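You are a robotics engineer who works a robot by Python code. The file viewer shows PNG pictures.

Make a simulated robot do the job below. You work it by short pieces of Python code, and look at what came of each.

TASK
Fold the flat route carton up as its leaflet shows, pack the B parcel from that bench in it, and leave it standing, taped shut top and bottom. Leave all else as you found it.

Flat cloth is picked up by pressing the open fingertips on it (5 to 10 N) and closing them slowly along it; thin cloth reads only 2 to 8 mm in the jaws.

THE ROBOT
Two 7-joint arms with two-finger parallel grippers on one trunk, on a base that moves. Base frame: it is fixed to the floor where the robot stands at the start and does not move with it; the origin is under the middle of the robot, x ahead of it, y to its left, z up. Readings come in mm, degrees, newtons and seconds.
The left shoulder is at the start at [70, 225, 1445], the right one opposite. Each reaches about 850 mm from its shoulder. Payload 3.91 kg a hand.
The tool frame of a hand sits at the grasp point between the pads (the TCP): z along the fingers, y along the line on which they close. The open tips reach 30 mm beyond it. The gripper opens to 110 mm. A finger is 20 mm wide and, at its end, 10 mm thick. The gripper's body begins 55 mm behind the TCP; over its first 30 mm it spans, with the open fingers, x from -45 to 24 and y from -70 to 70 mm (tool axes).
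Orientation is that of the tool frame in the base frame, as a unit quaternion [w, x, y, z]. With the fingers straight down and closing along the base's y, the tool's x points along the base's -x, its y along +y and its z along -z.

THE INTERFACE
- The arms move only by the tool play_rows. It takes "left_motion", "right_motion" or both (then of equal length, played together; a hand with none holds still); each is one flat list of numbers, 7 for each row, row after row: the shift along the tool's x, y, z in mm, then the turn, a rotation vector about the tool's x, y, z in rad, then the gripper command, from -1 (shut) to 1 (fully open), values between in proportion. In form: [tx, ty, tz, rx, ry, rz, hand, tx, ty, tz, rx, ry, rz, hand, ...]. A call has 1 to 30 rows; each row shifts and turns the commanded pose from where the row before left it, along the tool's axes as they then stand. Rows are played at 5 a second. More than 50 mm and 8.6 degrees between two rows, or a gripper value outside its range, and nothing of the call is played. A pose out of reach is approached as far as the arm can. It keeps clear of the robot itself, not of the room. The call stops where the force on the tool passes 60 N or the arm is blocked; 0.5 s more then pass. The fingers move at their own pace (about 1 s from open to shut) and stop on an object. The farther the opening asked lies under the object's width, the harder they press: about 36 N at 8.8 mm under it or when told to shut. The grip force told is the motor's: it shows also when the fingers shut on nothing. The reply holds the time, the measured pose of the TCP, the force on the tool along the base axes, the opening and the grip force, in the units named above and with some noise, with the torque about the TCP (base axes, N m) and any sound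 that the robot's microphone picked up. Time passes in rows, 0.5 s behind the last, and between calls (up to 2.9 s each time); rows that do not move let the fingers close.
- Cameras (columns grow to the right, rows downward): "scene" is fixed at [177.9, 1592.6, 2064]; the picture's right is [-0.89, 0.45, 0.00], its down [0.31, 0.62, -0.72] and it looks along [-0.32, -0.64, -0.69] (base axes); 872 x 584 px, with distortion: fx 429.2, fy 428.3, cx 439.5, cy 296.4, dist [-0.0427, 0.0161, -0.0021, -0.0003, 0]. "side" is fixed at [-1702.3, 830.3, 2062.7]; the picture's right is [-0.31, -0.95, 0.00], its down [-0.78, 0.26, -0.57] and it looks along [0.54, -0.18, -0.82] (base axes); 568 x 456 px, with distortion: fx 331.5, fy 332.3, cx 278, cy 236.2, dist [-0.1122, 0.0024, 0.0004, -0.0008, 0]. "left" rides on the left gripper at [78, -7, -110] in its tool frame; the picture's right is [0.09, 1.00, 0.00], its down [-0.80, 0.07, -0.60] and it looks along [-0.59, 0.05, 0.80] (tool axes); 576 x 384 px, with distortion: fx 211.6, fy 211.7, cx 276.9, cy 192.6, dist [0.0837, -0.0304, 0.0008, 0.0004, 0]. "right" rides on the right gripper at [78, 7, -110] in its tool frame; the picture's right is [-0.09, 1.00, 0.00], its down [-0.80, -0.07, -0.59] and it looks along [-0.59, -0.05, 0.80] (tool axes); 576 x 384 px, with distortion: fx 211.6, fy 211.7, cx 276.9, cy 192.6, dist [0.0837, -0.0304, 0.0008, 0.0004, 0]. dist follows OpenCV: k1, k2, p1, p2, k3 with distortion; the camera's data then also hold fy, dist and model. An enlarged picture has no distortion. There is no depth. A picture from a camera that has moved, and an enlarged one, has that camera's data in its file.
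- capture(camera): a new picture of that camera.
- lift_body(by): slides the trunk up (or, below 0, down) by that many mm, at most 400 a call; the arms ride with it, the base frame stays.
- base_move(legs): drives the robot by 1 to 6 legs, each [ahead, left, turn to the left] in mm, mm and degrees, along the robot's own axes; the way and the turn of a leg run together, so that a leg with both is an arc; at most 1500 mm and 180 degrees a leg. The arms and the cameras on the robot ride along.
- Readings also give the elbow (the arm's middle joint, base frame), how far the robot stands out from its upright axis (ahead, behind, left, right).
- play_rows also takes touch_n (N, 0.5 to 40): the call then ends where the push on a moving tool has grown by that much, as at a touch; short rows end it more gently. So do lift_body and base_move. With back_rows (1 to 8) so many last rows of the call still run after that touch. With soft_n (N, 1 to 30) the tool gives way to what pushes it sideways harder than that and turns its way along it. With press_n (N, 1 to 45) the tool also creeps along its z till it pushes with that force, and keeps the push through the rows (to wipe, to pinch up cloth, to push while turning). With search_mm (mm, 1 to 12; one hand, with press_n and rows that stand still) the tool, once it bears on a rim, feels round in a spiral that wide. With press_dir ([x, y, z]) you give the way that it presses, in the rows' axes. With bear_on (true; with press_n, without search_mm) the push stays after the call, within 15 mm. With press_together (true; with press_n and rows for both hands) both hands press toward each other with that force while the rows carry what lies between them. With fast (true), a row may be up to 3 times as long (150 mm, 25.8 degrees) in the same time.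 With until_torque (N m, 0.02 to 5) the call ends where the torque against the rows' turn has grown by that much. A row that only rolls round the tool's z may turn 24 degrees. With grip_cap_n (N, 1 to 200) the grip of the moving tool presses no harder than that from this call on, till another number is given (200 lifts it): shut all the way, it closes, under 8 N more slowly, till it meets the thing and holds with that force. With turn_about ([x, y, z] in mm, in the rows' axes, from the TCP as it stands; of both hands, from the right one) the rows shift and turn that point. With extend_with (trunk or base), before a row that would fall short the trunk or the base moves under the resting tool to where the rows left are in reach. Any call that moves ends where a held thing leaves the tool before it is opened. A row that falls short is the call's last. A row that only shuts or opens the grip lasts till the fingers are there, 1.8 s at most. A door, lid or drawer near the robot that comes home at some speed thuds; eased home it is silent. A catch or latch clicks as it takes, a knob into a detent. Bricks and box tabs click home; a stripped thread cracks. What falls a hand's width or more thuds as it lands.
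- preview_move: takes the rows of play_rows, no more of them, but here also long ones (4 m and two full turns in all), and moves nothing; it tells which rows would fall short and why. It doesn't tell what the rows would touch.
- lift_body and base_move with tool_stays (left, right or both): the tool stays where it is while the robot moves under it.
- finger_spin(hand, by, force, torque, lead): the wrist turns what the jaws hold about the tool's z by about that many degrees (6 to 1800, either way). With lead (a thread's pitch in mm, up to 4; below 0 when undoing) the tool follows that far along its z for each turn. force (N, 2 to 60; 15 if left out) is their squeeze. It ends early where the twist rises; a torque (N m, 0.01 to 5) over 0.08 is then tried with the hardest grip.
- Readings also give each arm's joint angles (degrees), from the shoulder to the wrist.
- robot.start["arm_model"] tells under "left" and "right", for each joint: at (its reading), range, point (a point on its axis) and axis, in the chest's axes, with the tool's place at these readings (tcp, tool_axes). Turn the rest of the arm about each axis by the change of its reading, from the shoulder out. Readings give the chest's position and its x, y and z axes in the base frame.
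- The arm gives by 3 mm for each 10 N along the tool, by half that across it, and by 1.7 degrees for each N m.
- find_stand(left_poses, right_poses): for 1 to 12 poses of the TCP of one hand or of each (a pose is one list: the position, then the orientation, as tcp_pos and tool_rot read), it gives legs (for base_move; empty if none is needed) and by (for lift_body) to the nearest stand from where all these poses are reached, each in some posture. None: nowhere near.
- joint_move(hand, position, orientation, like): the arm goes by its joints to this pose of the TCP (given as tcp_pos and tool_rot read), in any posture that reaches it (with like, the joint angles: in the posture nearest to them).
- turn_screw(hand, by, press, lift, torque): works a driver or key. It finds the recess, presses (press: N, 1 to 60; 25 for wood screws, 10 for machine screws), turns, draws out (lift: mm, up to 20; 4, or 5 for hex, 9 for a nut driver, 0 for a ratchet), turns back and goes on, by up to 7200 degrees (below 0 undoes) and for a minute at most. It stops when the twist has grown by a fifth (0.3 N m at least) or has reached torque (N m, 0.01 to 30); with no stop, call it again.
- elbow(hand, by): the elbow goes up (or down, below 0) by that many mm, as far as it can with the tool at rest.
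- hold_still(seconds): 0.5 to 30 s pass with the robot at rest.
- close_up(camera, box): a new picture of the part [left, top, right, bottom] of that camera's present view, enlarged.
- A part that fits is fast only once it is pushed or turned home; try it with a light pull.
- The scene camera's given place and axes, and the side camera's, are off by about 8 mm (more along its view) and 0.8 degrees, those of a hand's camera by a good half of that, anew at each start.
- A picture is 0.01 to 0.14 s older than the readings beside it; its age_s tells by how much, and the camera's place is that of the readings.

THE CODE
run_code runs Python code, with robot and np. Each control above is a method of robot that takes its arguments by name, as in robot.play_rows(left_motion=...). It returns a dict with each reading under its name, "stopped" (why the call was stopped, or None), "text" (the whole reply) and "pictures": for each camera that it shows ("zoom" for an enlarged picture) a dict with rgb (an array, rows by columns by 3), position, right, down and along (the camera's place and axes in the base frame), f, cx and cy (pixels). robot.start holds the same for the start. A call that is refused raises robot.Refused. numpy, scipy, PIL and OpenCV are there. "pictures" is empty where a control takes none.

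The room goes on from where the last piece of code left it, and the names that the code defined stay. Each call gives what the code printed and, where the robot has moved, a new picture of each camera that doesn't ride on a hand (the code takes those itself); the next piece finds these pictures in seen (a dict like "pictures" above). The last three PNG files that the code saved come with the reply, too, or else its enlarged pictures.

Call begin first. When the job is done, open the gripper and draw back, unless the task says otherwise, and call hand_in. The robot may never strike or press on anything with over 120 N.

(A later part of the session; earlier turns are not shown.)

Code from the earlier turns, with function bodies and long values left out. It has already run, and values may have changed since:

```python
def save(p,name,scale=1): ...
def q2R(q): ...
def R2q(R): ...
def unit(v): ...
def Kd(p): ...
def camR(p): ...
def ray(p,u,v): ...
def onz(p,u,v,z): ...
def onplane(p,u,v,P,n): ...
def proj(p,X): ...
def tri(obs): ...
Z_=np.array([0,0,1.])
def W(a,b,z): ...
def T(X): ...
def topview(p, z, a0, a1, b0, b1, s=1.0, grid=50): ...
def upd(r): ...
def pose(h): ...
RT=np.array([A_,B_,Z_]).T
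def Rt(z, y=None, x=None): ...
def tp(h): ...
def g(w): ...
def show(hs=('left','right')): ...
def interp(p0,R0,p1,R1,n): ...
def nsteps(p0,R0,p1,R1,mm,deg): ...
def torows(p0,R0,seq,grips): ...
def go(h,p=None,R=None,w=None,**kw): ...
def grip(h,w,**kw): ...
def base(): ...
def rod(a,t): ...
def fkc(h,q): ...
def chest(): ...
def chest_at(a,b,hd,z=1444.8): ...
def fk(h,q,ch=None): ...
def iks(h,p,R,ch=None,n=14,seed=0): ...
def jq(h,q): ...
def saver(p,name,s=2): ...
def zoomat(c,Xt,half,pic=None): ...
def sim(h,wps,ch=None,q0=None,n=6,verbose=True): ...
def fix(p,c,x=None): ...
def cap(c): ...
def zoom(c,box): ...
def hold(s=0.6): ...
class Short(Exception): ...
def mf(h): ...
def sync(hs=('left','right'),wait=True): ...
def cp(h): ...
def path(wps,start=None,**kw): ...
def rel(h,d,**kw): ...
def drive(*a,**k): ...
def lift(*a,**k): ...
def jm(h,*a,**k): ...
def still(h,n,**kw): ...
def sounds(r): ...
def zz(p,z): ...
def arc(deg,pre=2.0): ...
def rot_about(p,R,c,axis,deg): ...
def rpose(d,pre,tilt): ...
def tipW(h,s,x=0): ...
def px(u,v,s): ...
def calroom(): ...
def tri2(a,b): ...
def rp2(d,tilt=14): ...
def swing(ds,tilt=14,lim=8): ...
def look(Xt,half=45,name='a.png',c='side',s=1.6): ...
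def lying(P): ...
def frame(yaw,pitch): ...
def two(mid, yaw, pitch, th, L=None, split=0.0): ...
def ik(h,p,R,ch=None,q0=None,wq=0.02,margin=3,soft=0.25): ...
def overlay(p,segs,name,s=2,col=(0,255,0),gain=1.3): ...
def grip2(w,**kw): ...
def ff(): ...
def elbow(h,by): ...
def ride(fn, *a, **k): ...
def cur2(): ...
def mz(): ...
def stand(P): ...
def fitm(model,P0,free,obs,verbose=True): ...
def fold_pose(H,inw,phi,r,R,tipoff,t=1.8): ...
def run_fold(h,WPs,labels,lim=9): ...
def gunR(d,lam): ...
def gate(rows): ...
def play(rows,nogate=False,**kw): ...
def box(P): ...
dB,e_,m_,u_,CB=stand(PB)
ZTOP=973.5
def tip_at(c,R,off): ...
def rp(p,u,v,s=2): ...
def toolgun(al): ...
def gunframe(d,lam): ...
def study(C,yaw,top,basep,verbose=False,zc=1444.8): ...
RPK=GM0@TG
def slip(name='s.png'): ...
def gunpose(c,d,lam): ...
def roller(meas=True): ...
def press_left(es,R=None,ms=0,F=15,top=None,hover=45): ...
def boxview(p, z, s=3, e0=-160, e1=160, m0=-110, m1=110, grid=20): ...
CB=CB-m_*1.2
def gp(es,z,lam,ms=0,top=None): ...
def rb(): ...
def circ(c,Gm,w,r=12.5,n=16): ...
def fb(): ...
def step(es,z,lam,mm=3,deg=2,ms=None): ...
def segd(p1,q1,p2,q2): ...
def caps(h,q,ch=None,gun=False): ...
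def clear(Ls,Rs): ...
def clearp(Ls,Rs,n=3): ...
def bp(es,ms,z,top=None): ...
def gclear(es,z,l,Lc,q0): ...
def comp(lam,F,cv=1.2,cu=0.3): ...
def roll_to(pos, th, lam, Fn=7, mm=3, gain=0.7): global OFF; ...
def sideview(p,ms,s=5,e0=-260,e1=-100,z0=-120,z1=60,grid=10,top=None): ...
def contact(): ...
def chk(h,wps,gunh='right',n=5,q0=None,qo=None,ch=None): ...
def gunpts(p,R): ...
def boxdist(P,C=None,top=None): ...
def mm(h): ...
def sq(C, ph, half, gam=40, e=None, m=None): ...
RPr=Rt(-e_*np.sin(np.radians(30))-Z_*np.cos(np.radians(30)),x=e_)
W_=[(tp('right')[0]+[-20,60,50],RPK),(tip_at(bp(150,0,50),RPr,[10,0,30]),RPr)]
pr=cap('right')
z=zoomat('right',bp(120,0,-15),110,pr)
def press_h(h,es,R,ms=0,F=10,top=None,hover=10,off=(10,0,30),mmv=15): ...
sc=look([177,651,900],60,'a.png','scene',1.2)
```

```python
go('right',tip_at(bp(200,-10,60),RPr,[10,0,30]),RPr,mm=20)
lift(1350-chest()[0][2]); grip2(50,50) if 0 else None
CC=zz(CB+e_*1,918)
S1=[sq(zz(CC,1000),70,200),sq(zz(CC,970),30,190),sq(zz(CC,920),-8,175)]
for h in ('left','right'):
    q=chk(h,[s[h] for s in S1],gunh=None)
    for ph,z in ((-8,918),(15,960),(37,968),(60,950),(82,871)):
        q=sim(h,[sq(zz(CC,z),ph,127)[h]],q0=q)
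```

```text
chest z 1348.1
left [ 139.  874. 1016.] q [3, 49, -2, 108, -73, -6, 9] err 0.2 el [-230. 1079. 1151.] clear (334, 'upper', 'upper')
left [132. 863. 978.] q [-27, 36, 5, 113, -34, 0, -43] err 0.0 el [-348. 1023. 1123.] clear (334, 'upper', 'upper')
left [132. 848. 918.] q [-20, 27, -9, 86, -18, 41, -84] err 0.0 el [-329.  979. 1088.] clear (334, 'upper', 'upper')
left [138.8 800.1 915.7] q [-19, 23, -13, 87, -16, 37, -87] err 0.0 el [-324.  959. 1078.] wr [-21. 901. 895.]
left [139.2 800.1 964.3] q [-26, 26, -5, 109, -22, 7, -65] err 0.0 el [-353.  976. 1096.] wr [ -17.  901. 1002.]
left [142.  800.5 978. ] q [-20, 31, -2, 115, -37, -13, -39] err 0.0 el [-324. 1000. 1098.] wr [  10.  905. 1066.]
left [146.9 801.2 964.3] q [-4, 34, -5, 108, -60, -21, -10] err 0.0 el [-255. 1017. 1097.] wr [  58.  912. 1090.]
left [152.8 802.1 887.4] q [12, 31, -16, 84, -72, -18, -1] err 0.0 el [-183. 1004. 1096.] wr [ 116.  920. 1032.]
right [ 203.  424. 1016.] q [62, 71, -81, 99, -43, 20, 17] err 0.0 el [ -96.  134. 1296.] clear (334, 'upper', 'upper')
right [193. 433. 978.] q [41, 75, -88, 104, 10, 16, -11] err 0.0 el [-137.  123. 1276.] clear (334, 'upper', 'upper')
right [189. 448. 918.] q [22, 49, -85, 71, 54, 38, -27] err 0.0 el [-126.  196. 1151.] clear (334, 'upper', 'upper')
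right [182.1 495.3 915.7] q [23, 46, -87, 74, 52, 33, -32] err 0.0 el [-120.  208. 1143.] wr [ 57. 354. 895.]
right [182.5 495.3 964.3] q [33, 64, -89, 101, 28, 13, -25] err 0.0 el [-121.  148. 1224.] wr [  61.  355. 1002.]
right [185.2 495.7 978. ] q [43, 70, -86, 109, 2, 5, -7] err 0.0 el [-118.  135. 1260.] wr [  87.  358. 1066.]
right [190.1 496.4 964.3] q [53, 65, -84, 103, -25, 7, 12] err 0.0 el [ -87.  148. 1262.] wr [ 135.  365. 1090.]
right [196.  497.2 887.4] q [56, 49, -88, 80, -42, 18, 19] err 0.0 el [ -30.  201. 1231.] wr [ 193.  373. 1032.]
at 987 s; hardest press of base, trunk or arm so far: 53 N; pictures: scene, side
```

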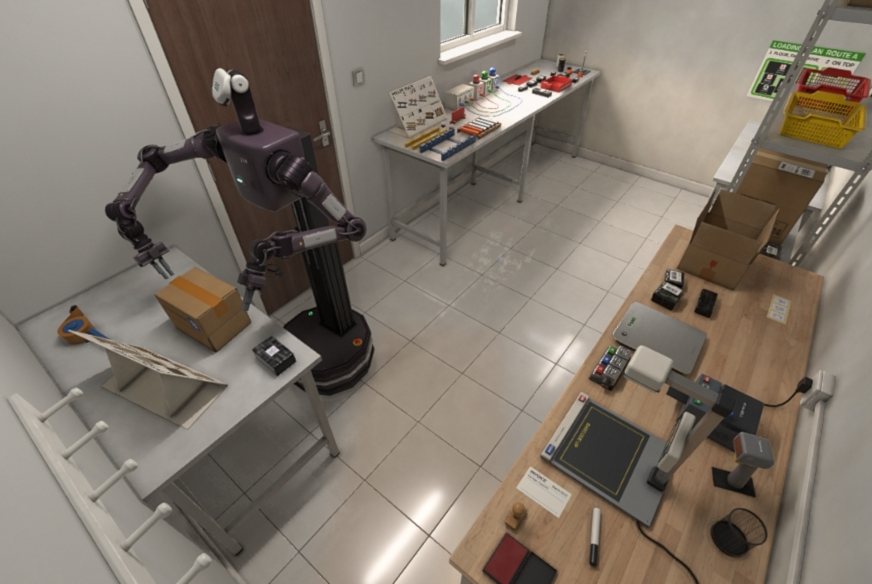

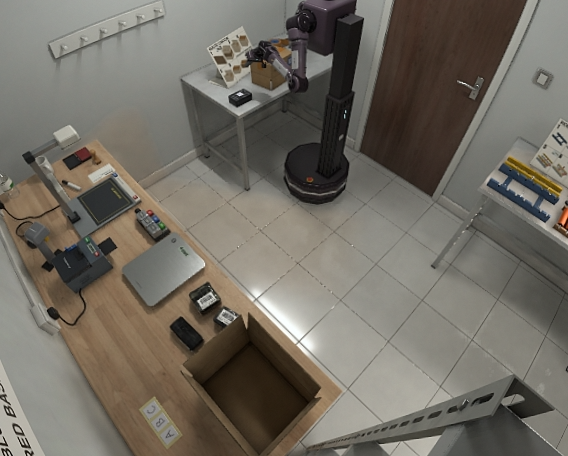

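```python
show(); elbow('right',-120); show()
h='right'
q=chk(h,[s[h] for s in S1],gunh=None)
for ph,z in ((-8,918),(15,960),(37,968),(60,950),(82,871)):
    q=sim(h,[sq(zz(CC,z),ph,127)[h]],q0=q)
```

```text
left p [ 111.1  920.9 1028.1] x [-0.73, 0.31, -0.61] y [0.12, 0.94, 0.33] z [0.67, 0.17, -0.72] F [ 0.7  0.3 -0.2] M [0.01, -0.04, 0.01] w 0.3 gf 24.8 J [-28, 22, 1, 136, -1, -65, 1] el [-367.  959. 1092.]
right p [195.1 444.1 972.4] x [0.12, -0.86, -0.5] y [-0.99, -0.14, 0.0] z [-0.07, 0.49, -0.87] F [-0.2  0.7 -0.6] M [0.01, 0.0, -0.03] w 13.9 gf 0.1 J [68, 56, -85, 89, -63, 15, 27] el [ -34.  176. 1279.]
  >> right hand out of reach, approached as far as the arm can: row 1
left p [ 111.   921.  1028.1] x [-0.73, 0.31, -0.61] y [0.12, 0.94, 0.33] z [0.67, 0.17, -0.72] F [0.5 0.1 0.5] M [-0.0, 0.01, -0.02] w 0.3 gf 24.7 J [-28, 22, 1, 136, -1, -65, 1] el [-367.  959. 1092.]
right p [193.8 446.4 971.9] x [0.12, -0.86, -0.5] y [-0.99, -0.14, 0.0] z [-0.07, 0.49, -0.87] F [-0.  -0.1 -0.5] M [0.01, -0.0, -0.02] w 13.9 gf 0.0 J [43, 48, -46, 84, -82, -2, 17] el [ -53.  199. 1203.]
right [ 203.  424. 1016.] q [37, 65, -47, 97, -57, 14, 9] err 0.0 el [-109.  143. 1246.] clear (334, 'upper', 'upper')
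right [193. 433. 978.] q [10, 71, -50, 104, -2, 16, -18] err 0.0 el [-170.  127. 1242.] clear (334, 'upper', 'upper')
right [189. 448. 918.] q [4, 47, -53, 76, 26, 46, -46] err 0.0 el [-178.  198. 1133.] clear (334, 'upper', 'upper')
right [182.1 495.3 915.7] q [5, 44, -56, 79, 26, 41, -51] err 0.0 el [-175.  210. 1123.] wr [ 57. 354. 895.]
right [182.5 495.3 964.3] q [7, 60, -54, 102, 11, 16, -36] err 0.0 el [-173.  154. 1188.] wr [  61.  355. 1002.]
right [185.2 495.7 978. ] q [15, 65, -51, 109, -11, 4, -15] err 0.0 el [-155.  141. 1217.] wr [  87.  358. 1066.]
right [190.1 496.4 964.3] q [28, 60, -51, 102, -39, 3, 3] err 0.0 el [-116.  158. 1209.] wr [ 135.  365. 1090.]
right [196.  497.2 887.4] q [39, 45, -58, 76, -58, 8, 6] err 0.0 el [ -57.  215. 1180.] wr [ 193.  373. 1032.]
at 988 s; hardest press of base, trunk or arm so far: 53 N; pictures: scene, side
```

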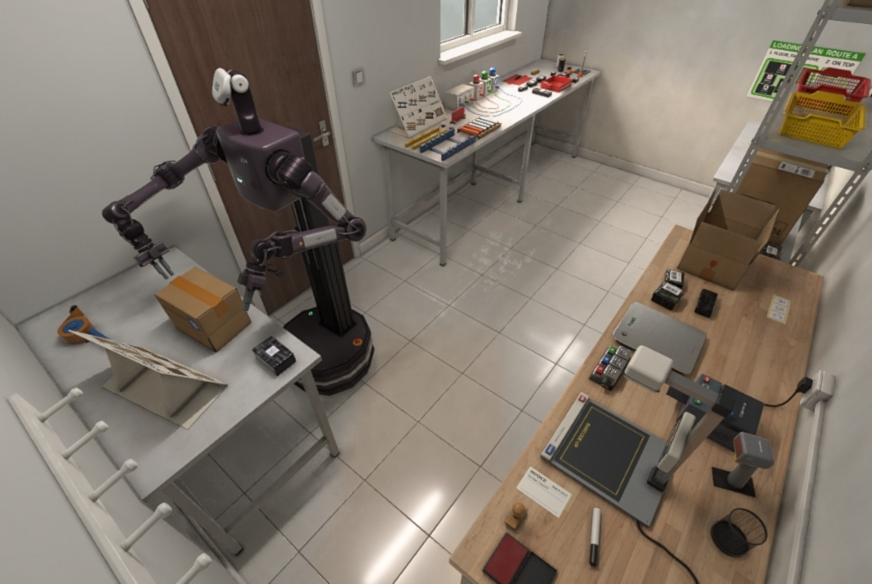

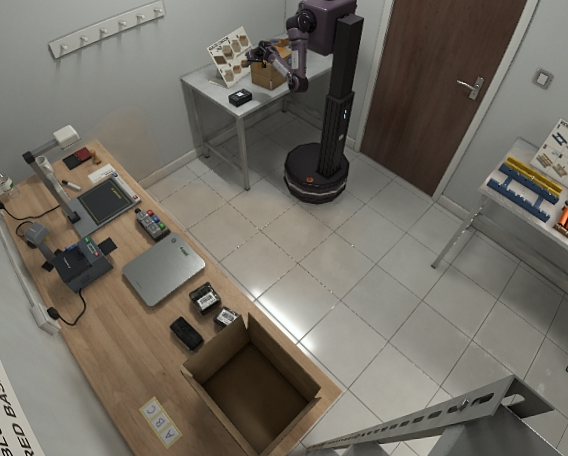

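```python
sync('right')
W_=[sq(zz(CC,935),70,190)['right'],sq(zz(CC,925),45,185)['right']]
chk('right',W_,gunh=None)
path([{'right':w} for w in W_],mm=15,deg=5); elbow('right',-60); show()
path([{'right':sq(zz(CC,920),15,180)['right']}],mm=15,deg=5); elbow('right',-40)
path([{'right':sq(zz(CC,919),-8,170)['right']}],mm=15,deg=5); show()
path([{'left':s['left']} for s in S1[:2]]+[{'left':sq(zz(CC,919),-8,170)['left']}],mm=20,deg=5)
grip2(50); hold(.5); show()
for h in ('left','right'):
    q=None
    for ph,z in ((-8,918),(15,960),(37,968),(60,950),(82,871)):
        q=sim(h,[sq(zz(CC,z),ph,127)[h]],q0=q)
```

```text
right [202. 434. 951.] q [32, 59, -49, 90, -53, 12, 2] err 0.0 el [-105.  160. 1215.] clear (334, 'upper', 'upper')
right [195. 438. 937.] q [15, 65, -47, 98, -21, 13, -13] err 0.0 el [-154.  142. 1216.] clear (334, 'upper', 'upper')
left p [ 111.   920.8 1028. ] x [-0.73, 0.31, -0.61] y [0.12, 0.94, 0.33] z [0.67, 0.17, -0.72] F [ 0.  -0.7  0.1] M [-0.04, 0.04, 0.01] w 0.3 gf 24.5 J [-28, 22, 1, 135, -1, -65, 1] el [-367.  957. 1096.]
right p [195.3 437.4 936.7] x [0.56, -0.69, -0.46] y [-0.7, -0.1, -0.71] z [0.44, 0.72, -0.54] F [-0.7 -0.6  0.5] M [-0.03, 0.01, -0.01] w 13.9 gf 0.0 J [-3, 48, -14, 96, -44, 6, -29] el [-194.  182. 1145.]
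left p [ 110.9  921.2 1027.9] x [-0.73, 0.31, -0.61] y [0.12, 0.94, 0.33] z [0.67, 0.17, -0.72] F [-0.3  0.4  1. ] M [0.05, -0.03, -0.04] w 0.3 gf 25.2 J [-28, 22, 1, 135, -2, -65, 1] el [-364.  958. 1091.]
right p [189.4 451.4 917.1] x [0.74, -0.67, 0.09] y [0.14, 0.02, -0.99] z [0.66, 0.74, 0.11] F [-0.1  0.4 -0.5] M [-0.03, 0.01, -0.02] w 13.9 gf 0.0 J [-9, 26, -5, 74, -40, 43, -92] el [-231.  272. 1076.]
left p [132.5 841.8 916.6] x [0.52, 0.85, 0.09] y [-0.13, -0.02, 0.99] z [0.84, -0.53, 0.11] F [ 0.7  0.  -0.1] M [-0.02, -0.01, 0.01] w 50.3 gf 0.0 J [-20, 28, -12, 86, -14, 41, -81] el [-326.  986. 1090.]
right p [189.1 451.8 918.1] x [0.74, -0.67, 0.09] y [0.14, 0.03, -0.99] z [0.66, 0.74, 0.12] F [0.2 0.5 0. ] M [-0.02, 0.02, 0.03] w 49.9 gf 0.0 J [-8, 26, -6, 74, -40, 43, -92] el [-231.  274. 1078.]
left [138.8 800.1 915.7] q [-18, 24, -15, 87, -13, 37, -84] err 0.0 el [-322.  967. 1081.] wr [-21. 901. 895.]
left [139.2 800.1 964.3] q [-25, 29, -8, 109, -19, 7, -63] err 0.0 el [-349.  989. 1100.] wr [ -17.  901. 1002.]
left [142.  800.5 978. ] q [-20, 33, -4, 115, -34, -13, -37] err 0.0 el [-321. 1013. 1105.] wr [  10.  905. 1066.]
left [146.9 801.2 964.3] q [-4, 36, -7, 109, -58, -20, -9] err 0.0 el [-253. 1027. 1103.] wr [  58.  912. 1090.]
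left [152.8 802.1 887.4] q [12, 31, -16, 84, -72, -18, 0] err 0.0 el [-182. 1007. 1098.] wr [ 116.  920. 1032.]
right [182.1 495.3 915.7] q [-9, 22, -7, 77, -38, 39, -94] err 0.0 el [-238.  292. 1070.] wr [ 57. 354. 895.]
right [182.5 495.3 964.3] q [-16, 23, 1, 100, -42, 9, -68] err 0.0 el [-268.  281. 1079.] wr [  60.  355. 1002.]
right [185.2 495.7 978. ] q [-9, 28, 1, 105, -54, -9, -41] err 0.0 el [-233.  262. 1084.] wr [  87.  358. 1066.]
right [190.1 496.4 964.3] q [6, 31, -5, 97, -72, -17, -17] err 0.0 el [-163.  256. 1094.] wr [ 135.  365. 1090.]
right [196.  497.2 887.4] q [27, 35, -32, 72, -73, -7, -5] err 0.0 el [ -80.  249. 1132.] wr [ 193.  373. 1032.]
at 1006 s; hardest press of base, trunk or arm so far: 53 N; pictures: scene, side
```

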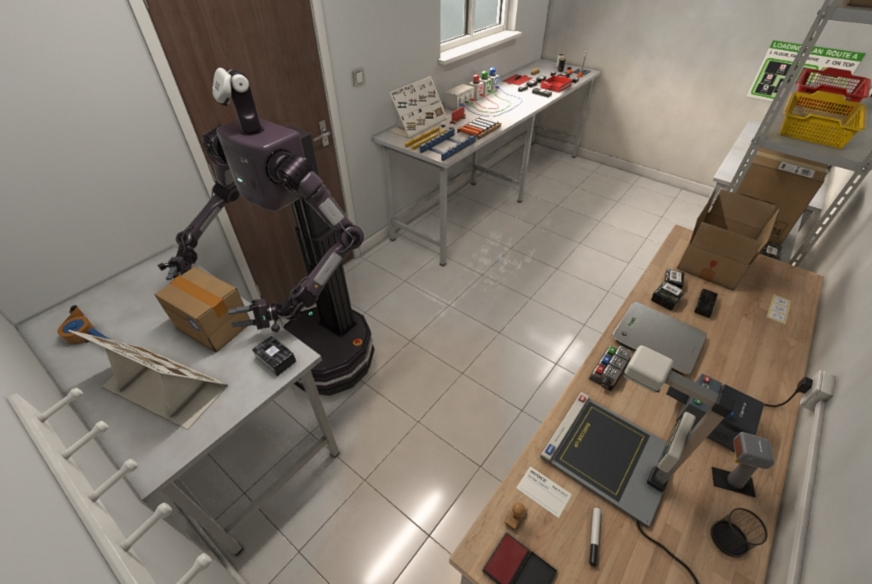

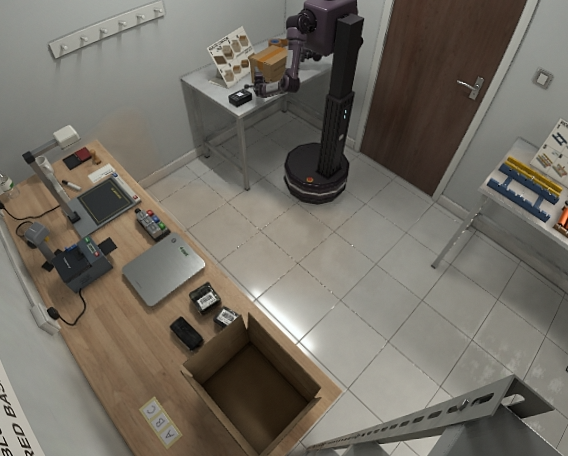

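```python
def sqf():
    l,r=mf('left'),mf('right'); return -l@e_, r@e_, l, r
def sqgo(C,ph,half,mm=6,deg=3,t=.5):
    path([sq(C,ph,half)],mm=mm,deg=deg); hold(t); a,b,l,r=sqf()
    print('z %.0f ph %.0f half %.1f  squeeze %.1f %.1f  Fz %.1f %.1f  Fm %.1f %.1f'%(C[2],ph,half,a,b,l[2],r[2],l@m_,r@m_)); return (a+b)/2
HALF=134.
path([sq(CC,-8,HALF)],mm=10)
for k in range(10):
    f=sqgo(CC,-8,HALF,mm=2)
    if f>8.5: break
    HALF-=float(np.clip((10-f)/4,0.5,2))
look([177,651,900],70,'a.png','scene',1.2); save(cap('left'),'b.png',1.4); save(cap('right'),'c.png',1.4)
```

```text
z 918 ph -8 half 134.0  squeeze -0.1 0.1  Fz -0.4 -0.4  Fm -0.1 0.1
z 918 ph -8 half 132.0  squeeze 0.7 -0.1  Fz 0.4 -0.2  Fm -0.3 0.2
z 918 ph -8 half 130.0  squeeze 0.4 -0.0  Fz 0.1 -0.0  Fm -0.1 -0.1
z 918 ph -8 half 128.0  squeeze 2.1 2.6  Fz -0.4 -0.1  Fm 0.2 0.1
z 918 ph -8 half 126.1  squeeze 4.4 4.1  Fz -0.1 0.2  Fm -0.2 0.1
z 918 ph -8 half 124.7  squeeze 6.3 6.0  Fz 0.5 -0.2  Fm -1.0 0.0
z 918 ph -8 half 123.7  squeeze 9.3 9.1  Fz -0.2 -0.5  Fm 0.2 0.1
at 1014 s; hardest press of base, trunk or arm so far: 53 N; pictures: scene, side, a.png, b.png, c.png
```

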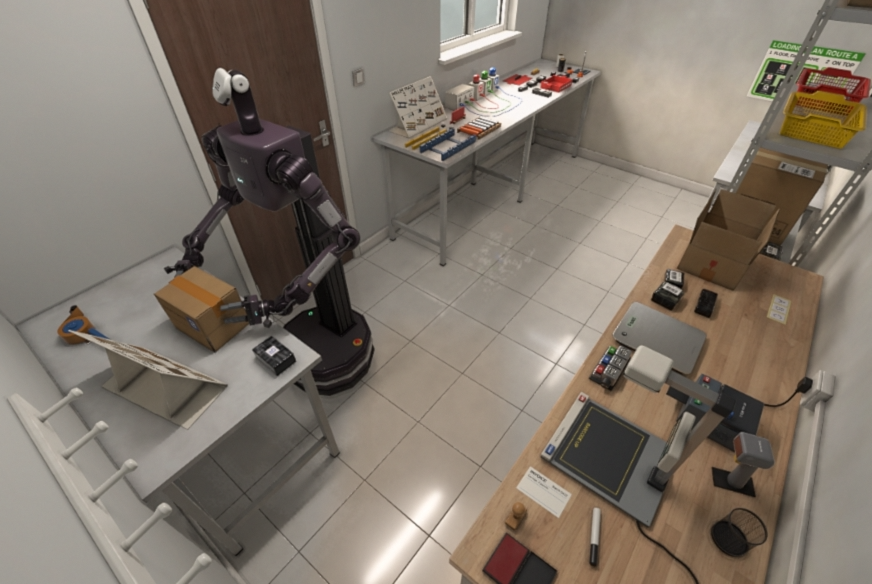

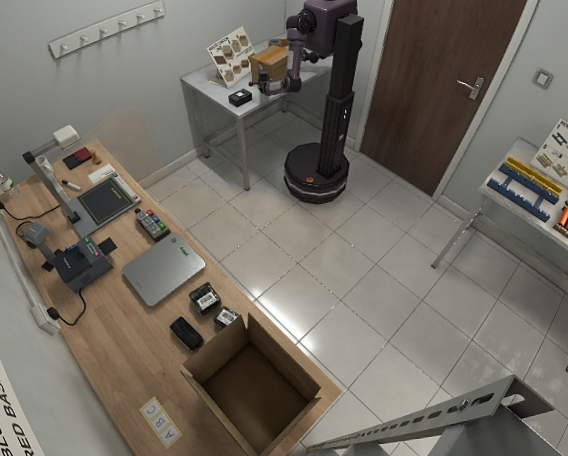

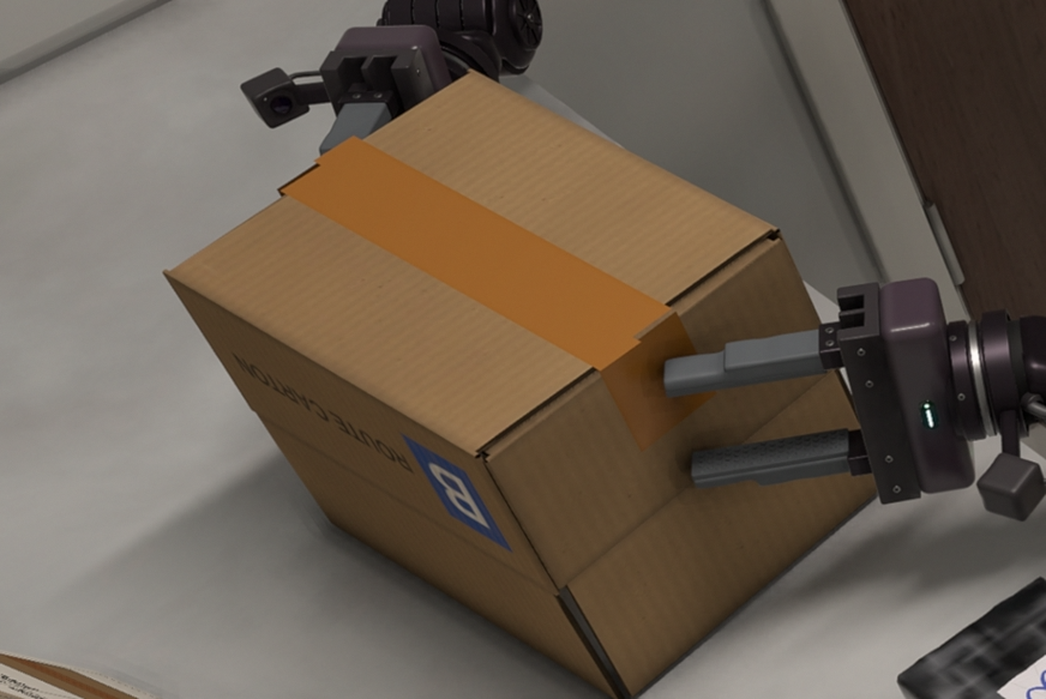

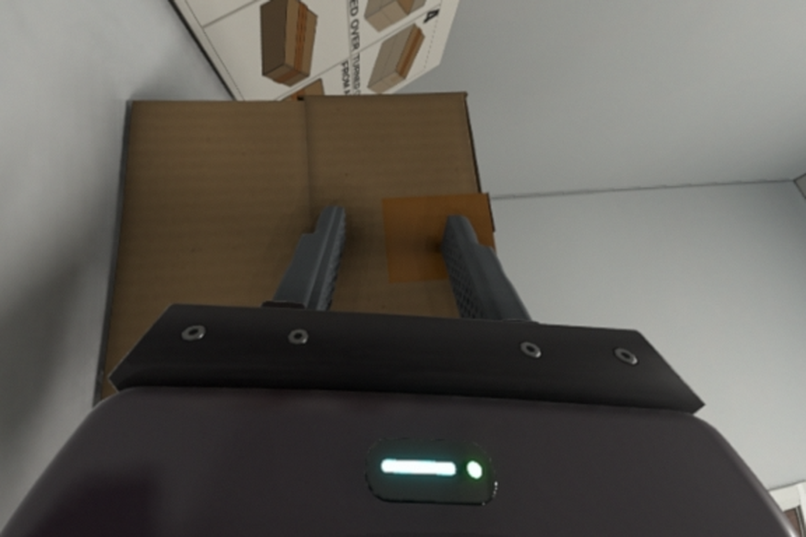

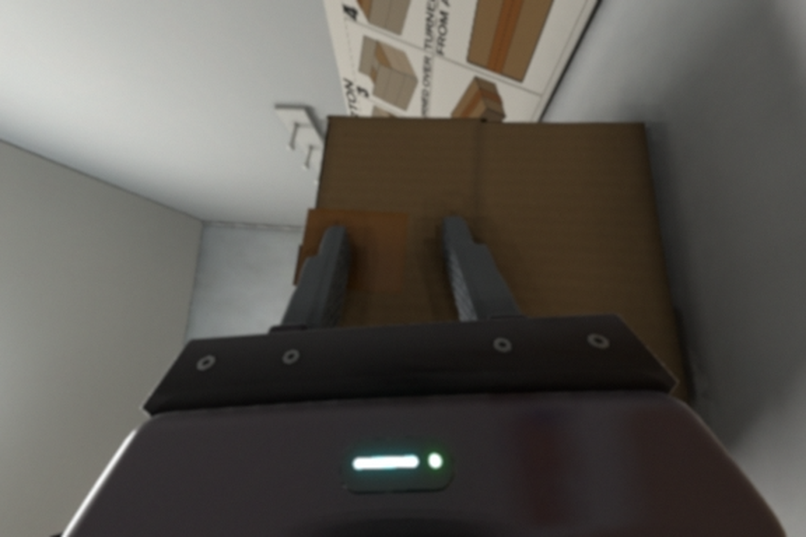

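```python
HALF-=0.5
def turnseq(seq,C,F=10):
    global HALF
    for th,z in seq:
        f=sqgo(zz(C,z),th-8,HALF,mm=8,deg=3)
        if f<4 or f>22: raise Short('squeeze')
        HALF-=float(np.clip((F-f)/3,-1,1))
turnseq([(0,930),(5,955),(20,968),(35,970),(50,962),(65,945),(80,915),(90,885)],CC)
look([150,651,880],70,'a.png','scene',1.2); save(cap('left'),'b.png',1.4); save(cap('right'),'c.png',1.4); show()
```

```text
z 930 ph -8 half 123.2  squeeze 9.8 10.0  Fz -0.2 -0.1  Fm 0.4 -0.4
z 955 ph -3 half 123.2  squeeze 8.4 8.1  Fz 0.2 -0.4  Fm 0.1 -0.1
z 968 ph 12 half 122.6  squeeze 9.5 9.8  Fz -0.1 0.4  Fm 0.7 -0.0
z 970 ph 27 half 122.4  squeeze 9.5 9.2  Fz -0.3 -0.4  Fm 0.3 -0.1
z 962 ph 42 half 122.2  squeeze 9.9 10.3  Fz -0.1 0.3  Fm -0.0 -0.0
z 945 ph 57 half 122.3  squeeze 11.3 11.4  Fz -0.1 0.1  Fm 0.2 0.1
z 915 ph 72 half 122.7  squeeze 11.9 11.9  Fz -0.3 0.1  Fm 0.2 0.1
z 885 ph 82 half 123.3  squeeze 10.8 10.9  Fz -0.6 -0.1  Fm 0.2 -0.2
left p [154.1 803.6 900.7] x [-0.02, 0.78, -0.63] y [0.98, 0.14, 0.14] z [0.19, -0.61, -0.76] F [-1.5 10.1  0.2] M [0.18, 0.03, 0.05] w 50.3 gf 0.0 J [12, 33, -17, 88, -73, -18, 3] el [-184. 1013. 1100.]
right p [197.6 495.3 901.9] x [0.2, -0.75, -0.63] y [-0.98, -0.14, -0.14] z [0.02, 0.65, -0.76] F [  1.8 -10.8   0.5] M [-0.18, -0.03, -0.08] w 49.7 gf 0.1 J [25, 34, -27, 75, -76, -10, -3] el [ -86.  249. 1124.]
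at 1028 s; hardest press of base, trunk or arm so far: 53 N; pictures: scene, side, a.png, b.png, c.png
```

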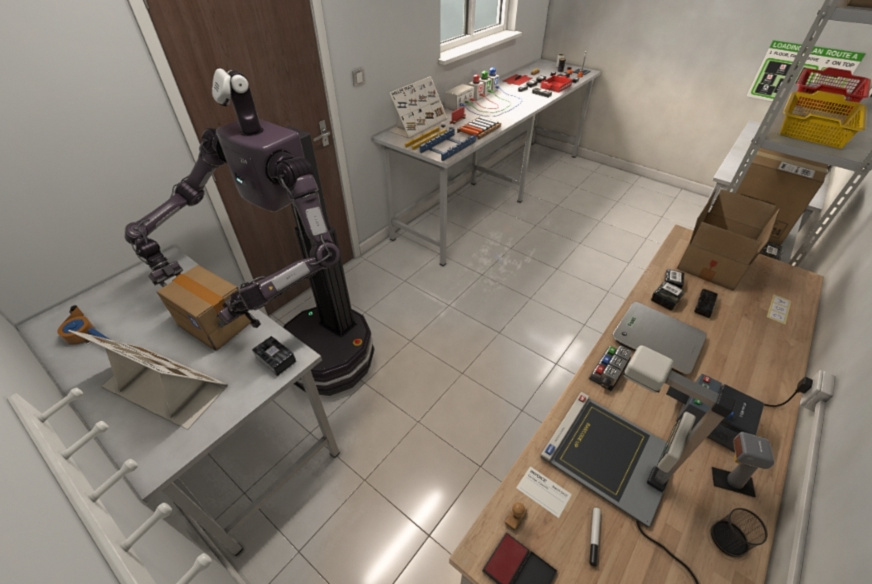

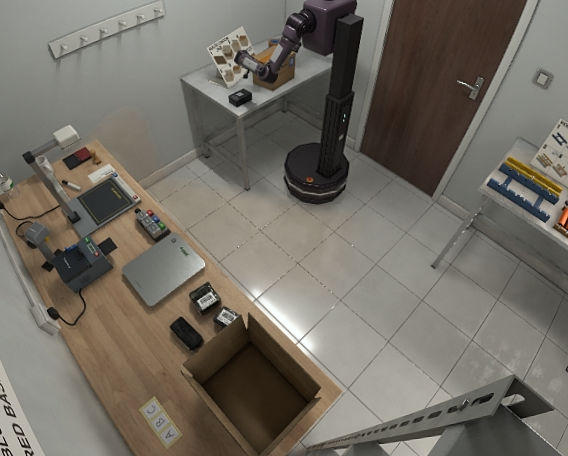

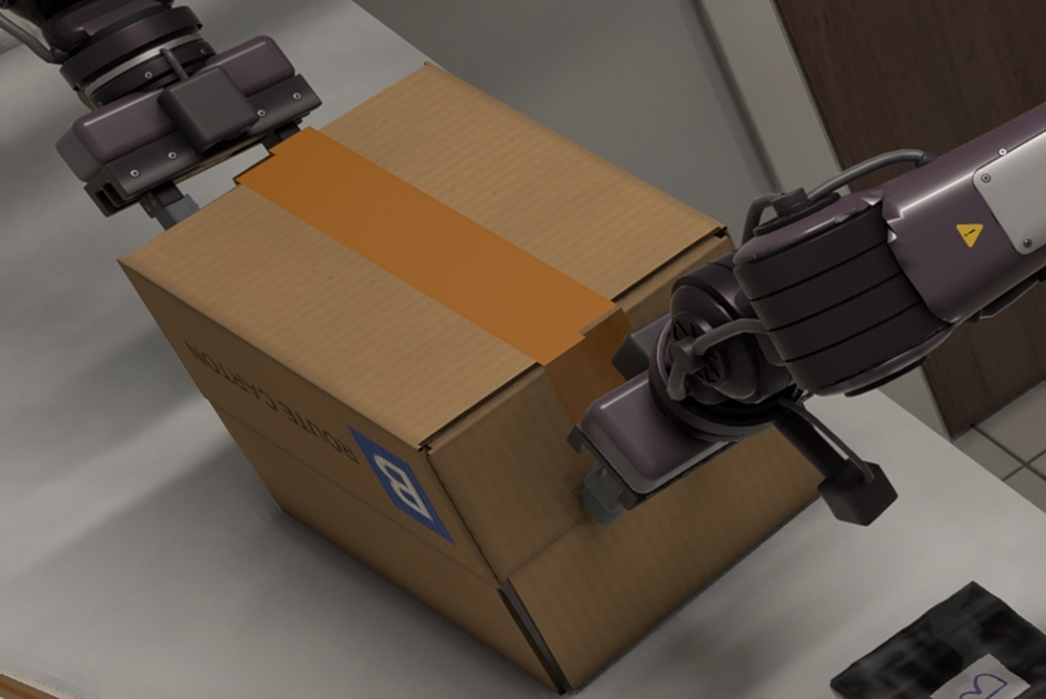

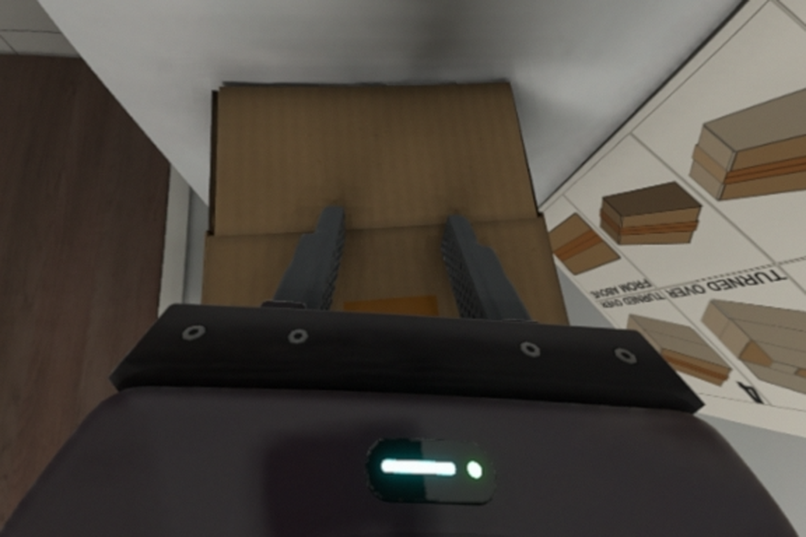

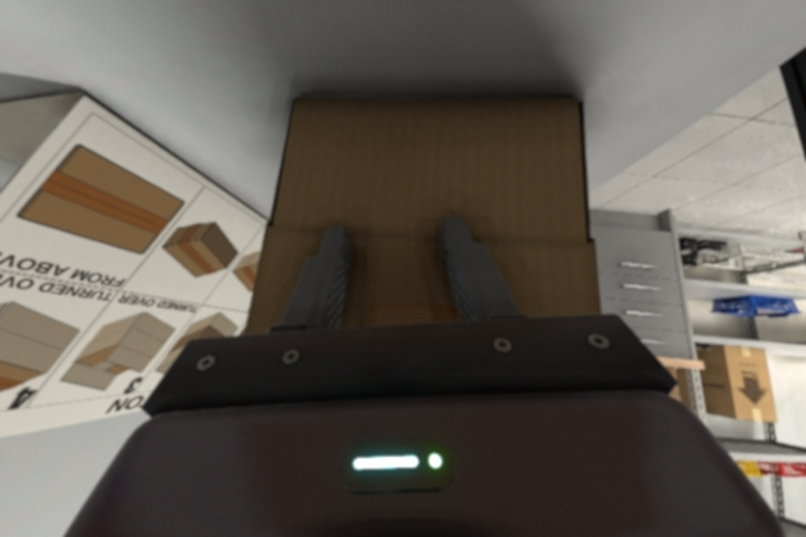

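```python
hold(2); print(sqf(),np.round(mm('left'),2).tolist(),np.round(mm('right'),2).tolist())
za=look([150,651,880],55,'a.png','scene',1.2)
for z in (888,892,900):
    sqgo(zz(CC,z),82,HALF,mm=2,t=1.5)
zb=look([150,651,880],55,'b.png','scene',1.2); save(cap('left'),'c.png',1.4)
```

```text
(np.float64(10.208674522921438), np.float64(10.57678041143939), array([-1.6, 10.1,  0.5]), array([  1.3, -10.5,   0.5])) [0.13, 0.07, 0.07] [-0.19, -0.02, -0.06]
z 888 ph 82 half 123.6  squeeze 10.0 9.8  Fz -0.3 -0.5  Fm 0.1 0.2
z 892 ph 82 half 123.6  squeeze 7.6 7.4  Fz 0.0 -0.0  Fm -0.2 -0.0
z 900 ph 82 half 123.6  squeeze 8.3 8.1  Fz -0.3 -0.3  Fm -0.1 -0.0
at 1037 s; hardest press of base, trunk or arm so far: 53 N; pictures: scene, side, a.png, b.png, c.png
```

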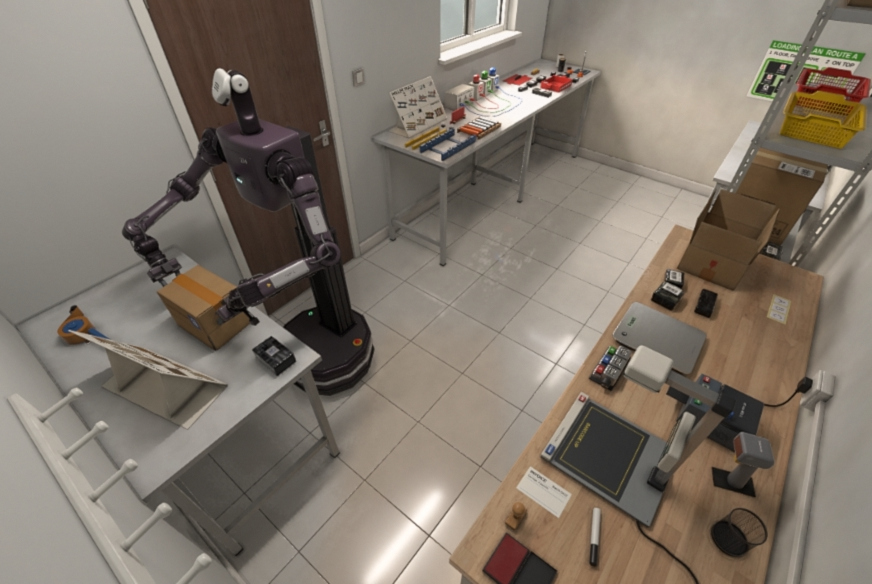

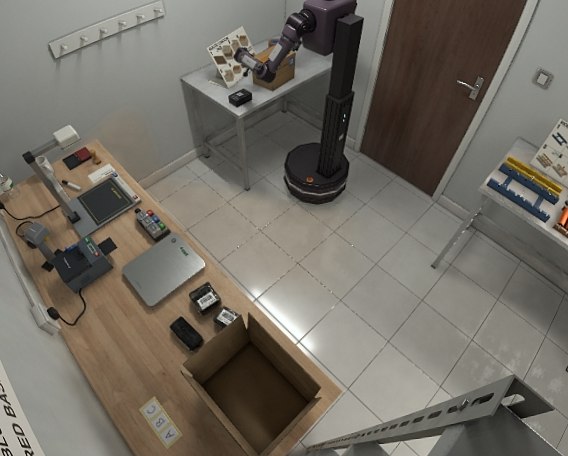

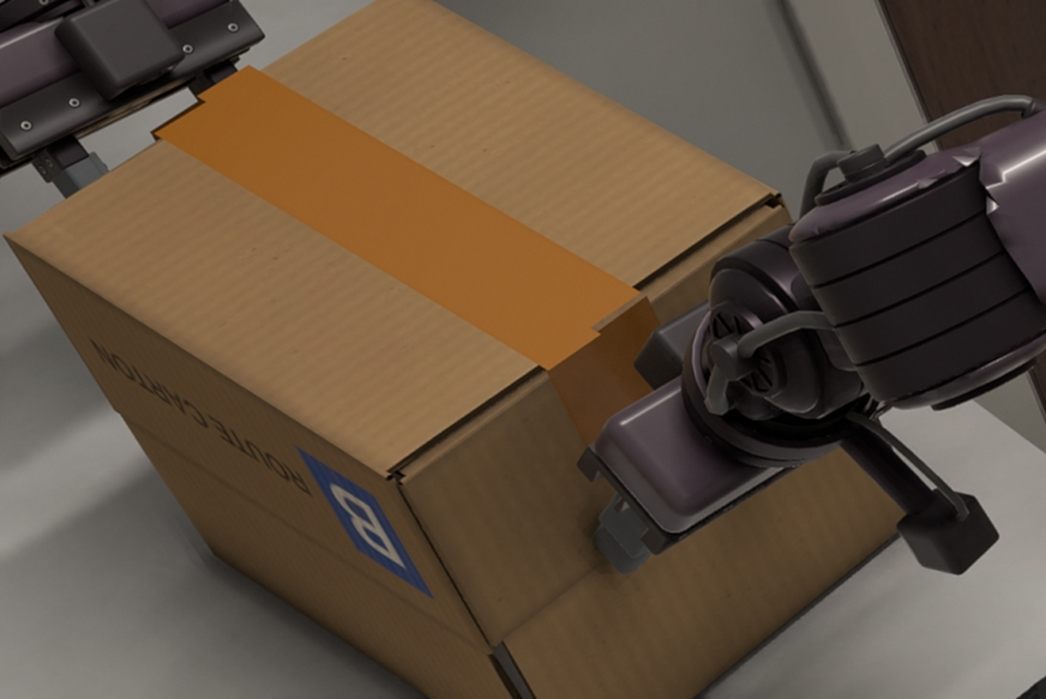

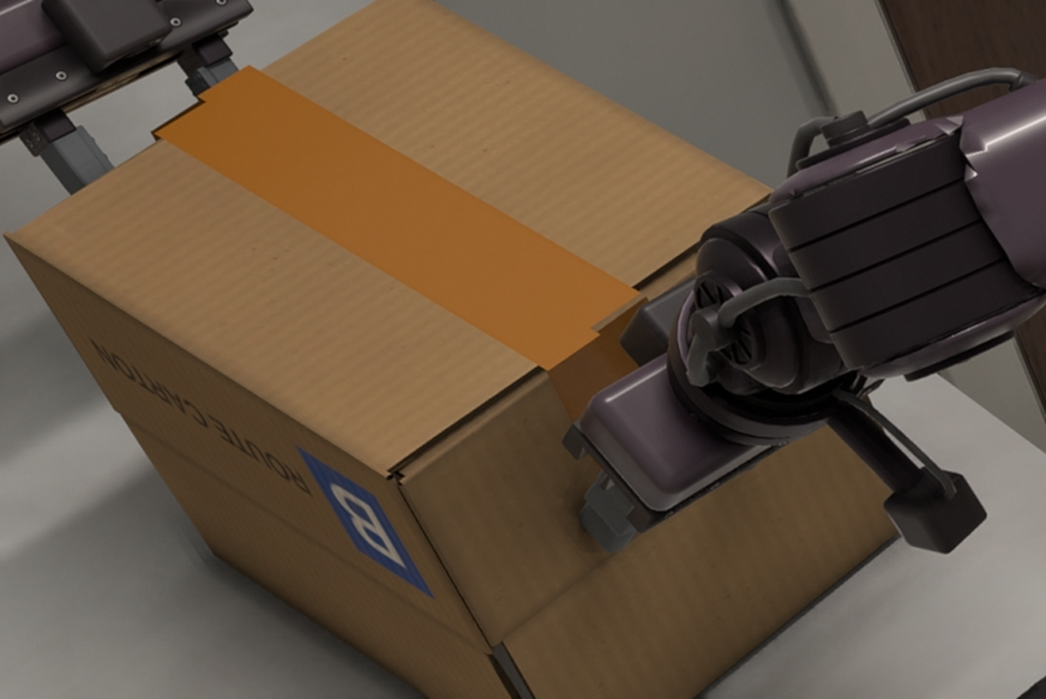

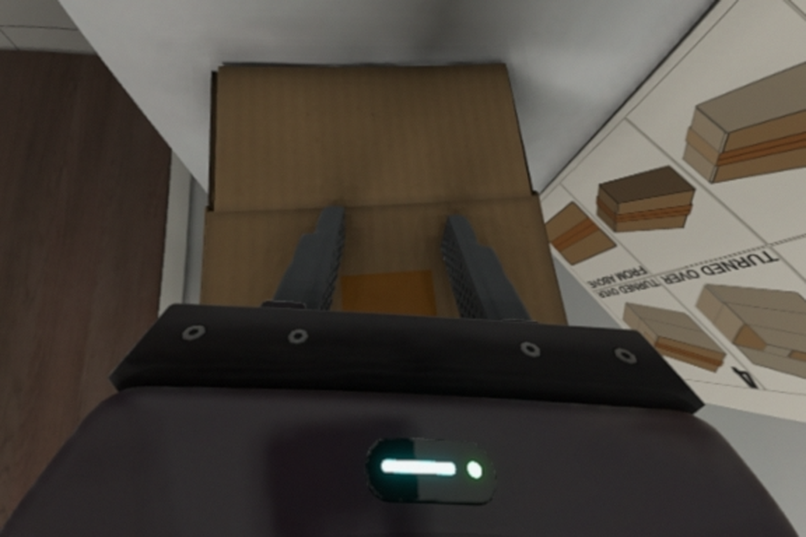

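```python
path([sq(zz(CC,900),82,140)],mm=4); path([sq(zz(CC,935),82,160)],mm=8); hold(.5)
zc_=look([160,651,900],62,'a.png','scene',1.2)
pl=cap('left'); pr=cap('right'); save(pl,'b.png',1.4); save(pr,'c.png',1.4)
```

```text
at 1040 s; hardest press of base, trunk or arm so far: 53 N; pictures: scene, side, a.png, b.png, c.png
```

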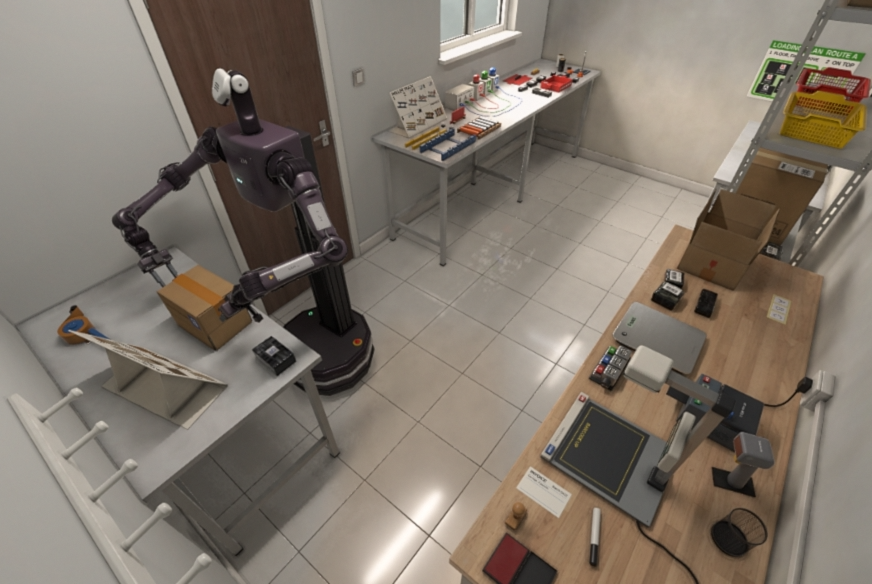

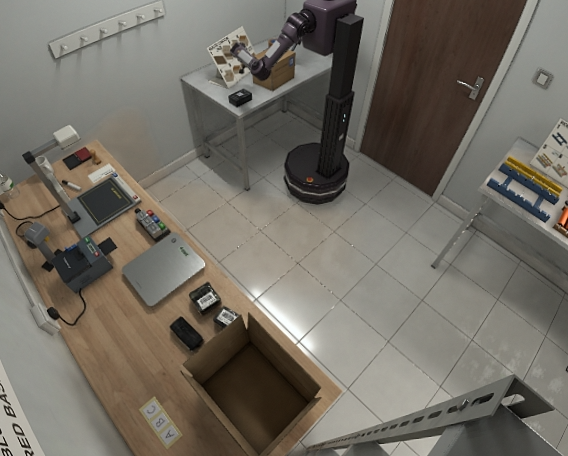

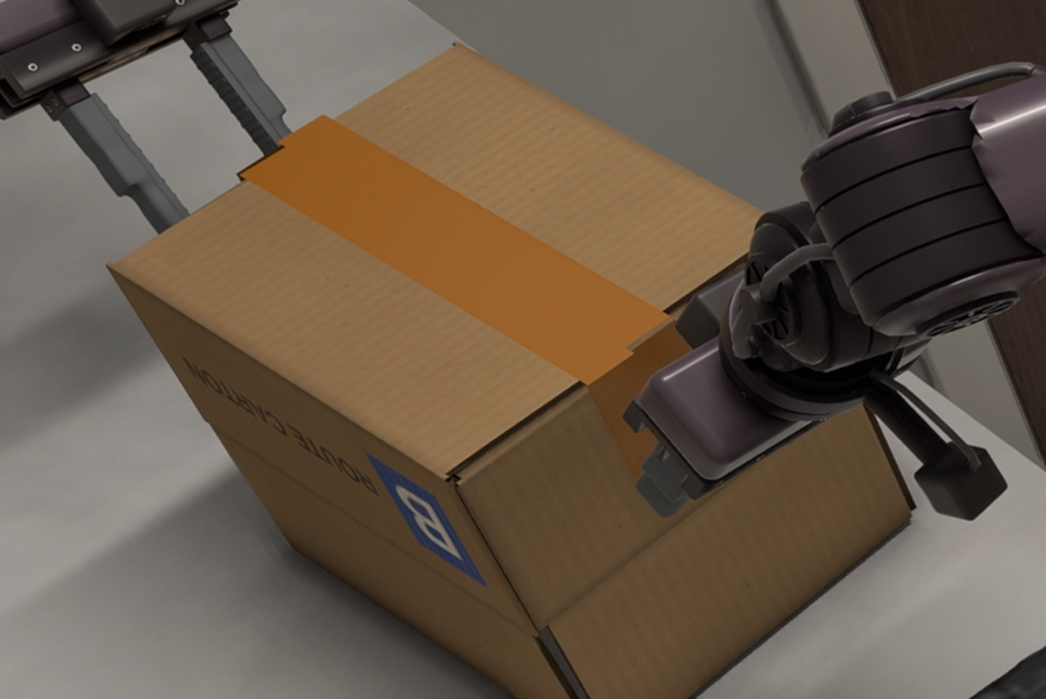

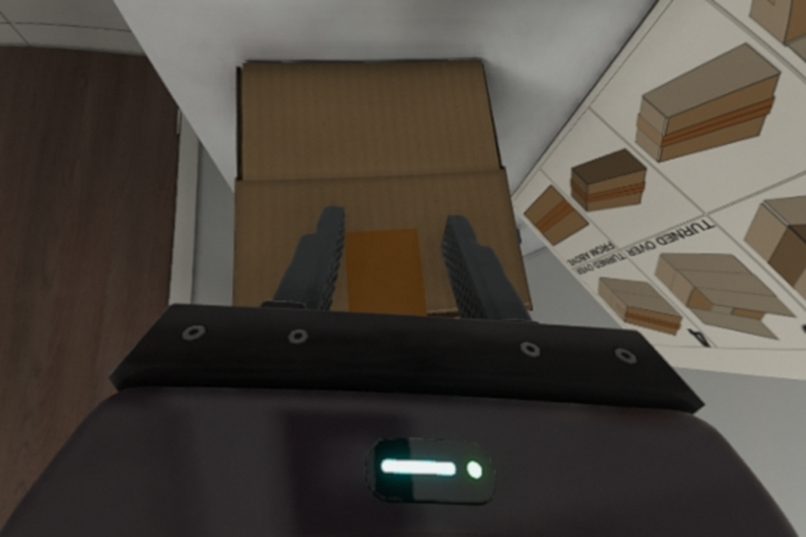

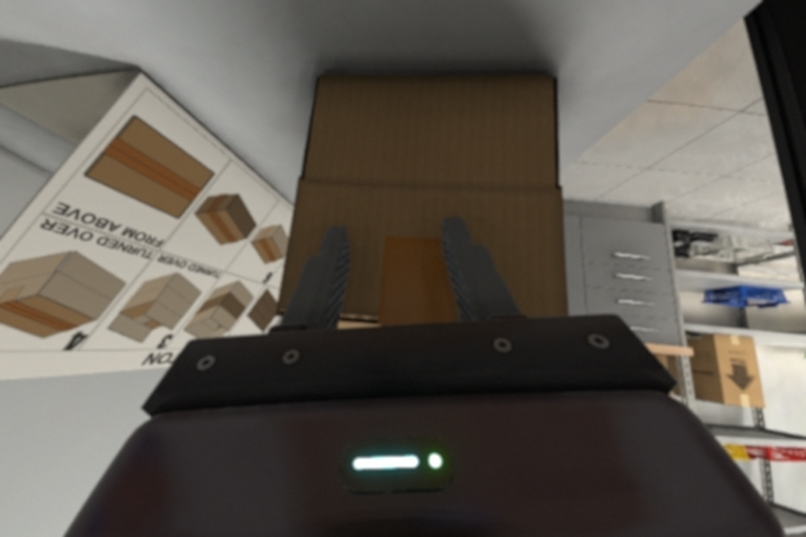

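```python
def onz(p,u,v,s,z):
    o,d=ray(p,*px(u,v,s)); o=T(o); d=RT.T@d; return o+d*(z-o[2])/d[2]
A0=[onz(sc,*x,1.2,ZTOP) for x in ((108,268),(477,477),(461,33))]; A1=[onz(zc_,*x,1.2,ZTOP) for x in ((107,265),(449,477),(455,42))]
for a_,b_ in zip(A0,A1):
    v0=a_-zz(CB,ZTOP); v=b_-zz(CB,ZTOP); print(np.array([v0@e_,v0@m_]),np.array([v@e_,v@m_]))
# crease corners seen by the hand cameras (z=871)
for p,pts_ in ((pl,((236,181),(504,168))),(pr,((299,178),(561,187)))):
    for x in pts_:
        v=onz(p,*x,1.4,871)-zz(CB,871); print(np.array([v@e_,v@m_]))
```

```text
[117.8  95. ] [124.1  81.4]
[-128.5   93.1] [-123.5   87.3]
[124.2 -87. ] [ 125.4 -102.3]
[-122.2  -97.3]
[-125.   85.]
[122.5  79.4]
[ 124.8 -104.2]
at 1040 s; hardest press of base, trunk or arm so far: 53 N; pictures: none, as the robot has not moved
```

```python
CC=zz(CB+e_*2-m_*9,918); GAM=68
def sqgo(C,ph,half,mm=6,deg=3,t=.5):
    path([sq(C,ph,half,GAM)],mm=mm,deg=deg); hold(t); a,b,l,r=sqf()
    print('z %.0f ph %.0f half %.1f  squeeze %.1f %.1f  Fz %.1f %.1f  Fm %.1f %.1f'%(C[2],ph,half,a,b,l[2],r[2],l@m_,r@m_)); return (a+b)/2
for h in ('left','right'): sim(h,[sq(zz(CC,930),70,150,GAM)[h],sq(zz(CC,925),70,127,GAM)[h]])
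path([sq(zz(CC,930),70,150,GAM)],mm=10,deg=4)
HALF=133.
for k in range(10):
    f=sqgo(zz(CC,925),70,HALF,mm=3)
    if f>7: break
    HALF-=float(np.clip((9-f)/4,0.5,2))
za=look([160,651,900],62,'a.png','scene',1.2)
for z in (928,933): sqgo(zz(CC,z),70,HALF,mm=2,t=1.5)
zb=look([160,651,900],62,'b.png','scene',1.2)
```

```text
left [141.7 827.4 931.8] q [9, 42, -20, 79, -65, 24, -16] err 0.0 el [-201. 1052. 1125.] wr [ 93. 998. 999.]
left [145.  804.6 926.8] q [10, 40, -21, 80, -64, 22, -15] err 0.0 el [-198. 1042. 1117.] wr [ 96. 976. 994.]
right [192.8 467.9 931.8] q [33, 44, -46, 61, -69, 38, -22] err 0.0 el [ -71.  217. 1164.] wr [193. 290. 999.]
right [189.5 490.6 926.8] q [31, 42, -45, 64, -67, 36, -20] err 0.0 el [ -74.  223. 1155.] wr [190. 313. 994.]
z 925 ph 70 half 133.0  squeeze 0.0 0.1  Fz -0.2 0.0  Fm -0.1 -0.0
z 925 ph 70 half 131.0  squeeze 0.1 0.1  Fz 0.1 -0.2  Fm 0.1 0.1
z 925 ph 70 half 129.0  squeeze -0.3 0.4  Fz -0.2 0.4  Fm 0.1 -0.1
z 925 ph 70 half 127.0  squeeze 1.7 2.1  Fz 0.1 0.1  Fm -0.4 -0.1
z 925 ph 70 half 125.2  squeeze 6.3 5.6  Fz -0.5 0.1  Fm -0.1 -0.0
z 925 ph 70 half 124.5  squeeze 7.1 6.9  Fz 0.1 -0.0  Fm -0.0 0.4
z 925 ph 70 half 124.0  squeeze 7.7 7.4  Fz -0.3 -0.0  Fm 0.0 -0.4
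z 928 ph 70 half 124.0  squeeze 7.5 7.6  Fz -0.9 -0.5  Fm 0.0 0.1
z 933 ph 70 half 124.0  squeeze 7.2 7.3  Fz -0.7 -0.5  Fm -0.6 0.5
at 1055 s; hardest press of base, trunk or arm so far: 53 N; pictures: scene, side, a.png, b.png
```

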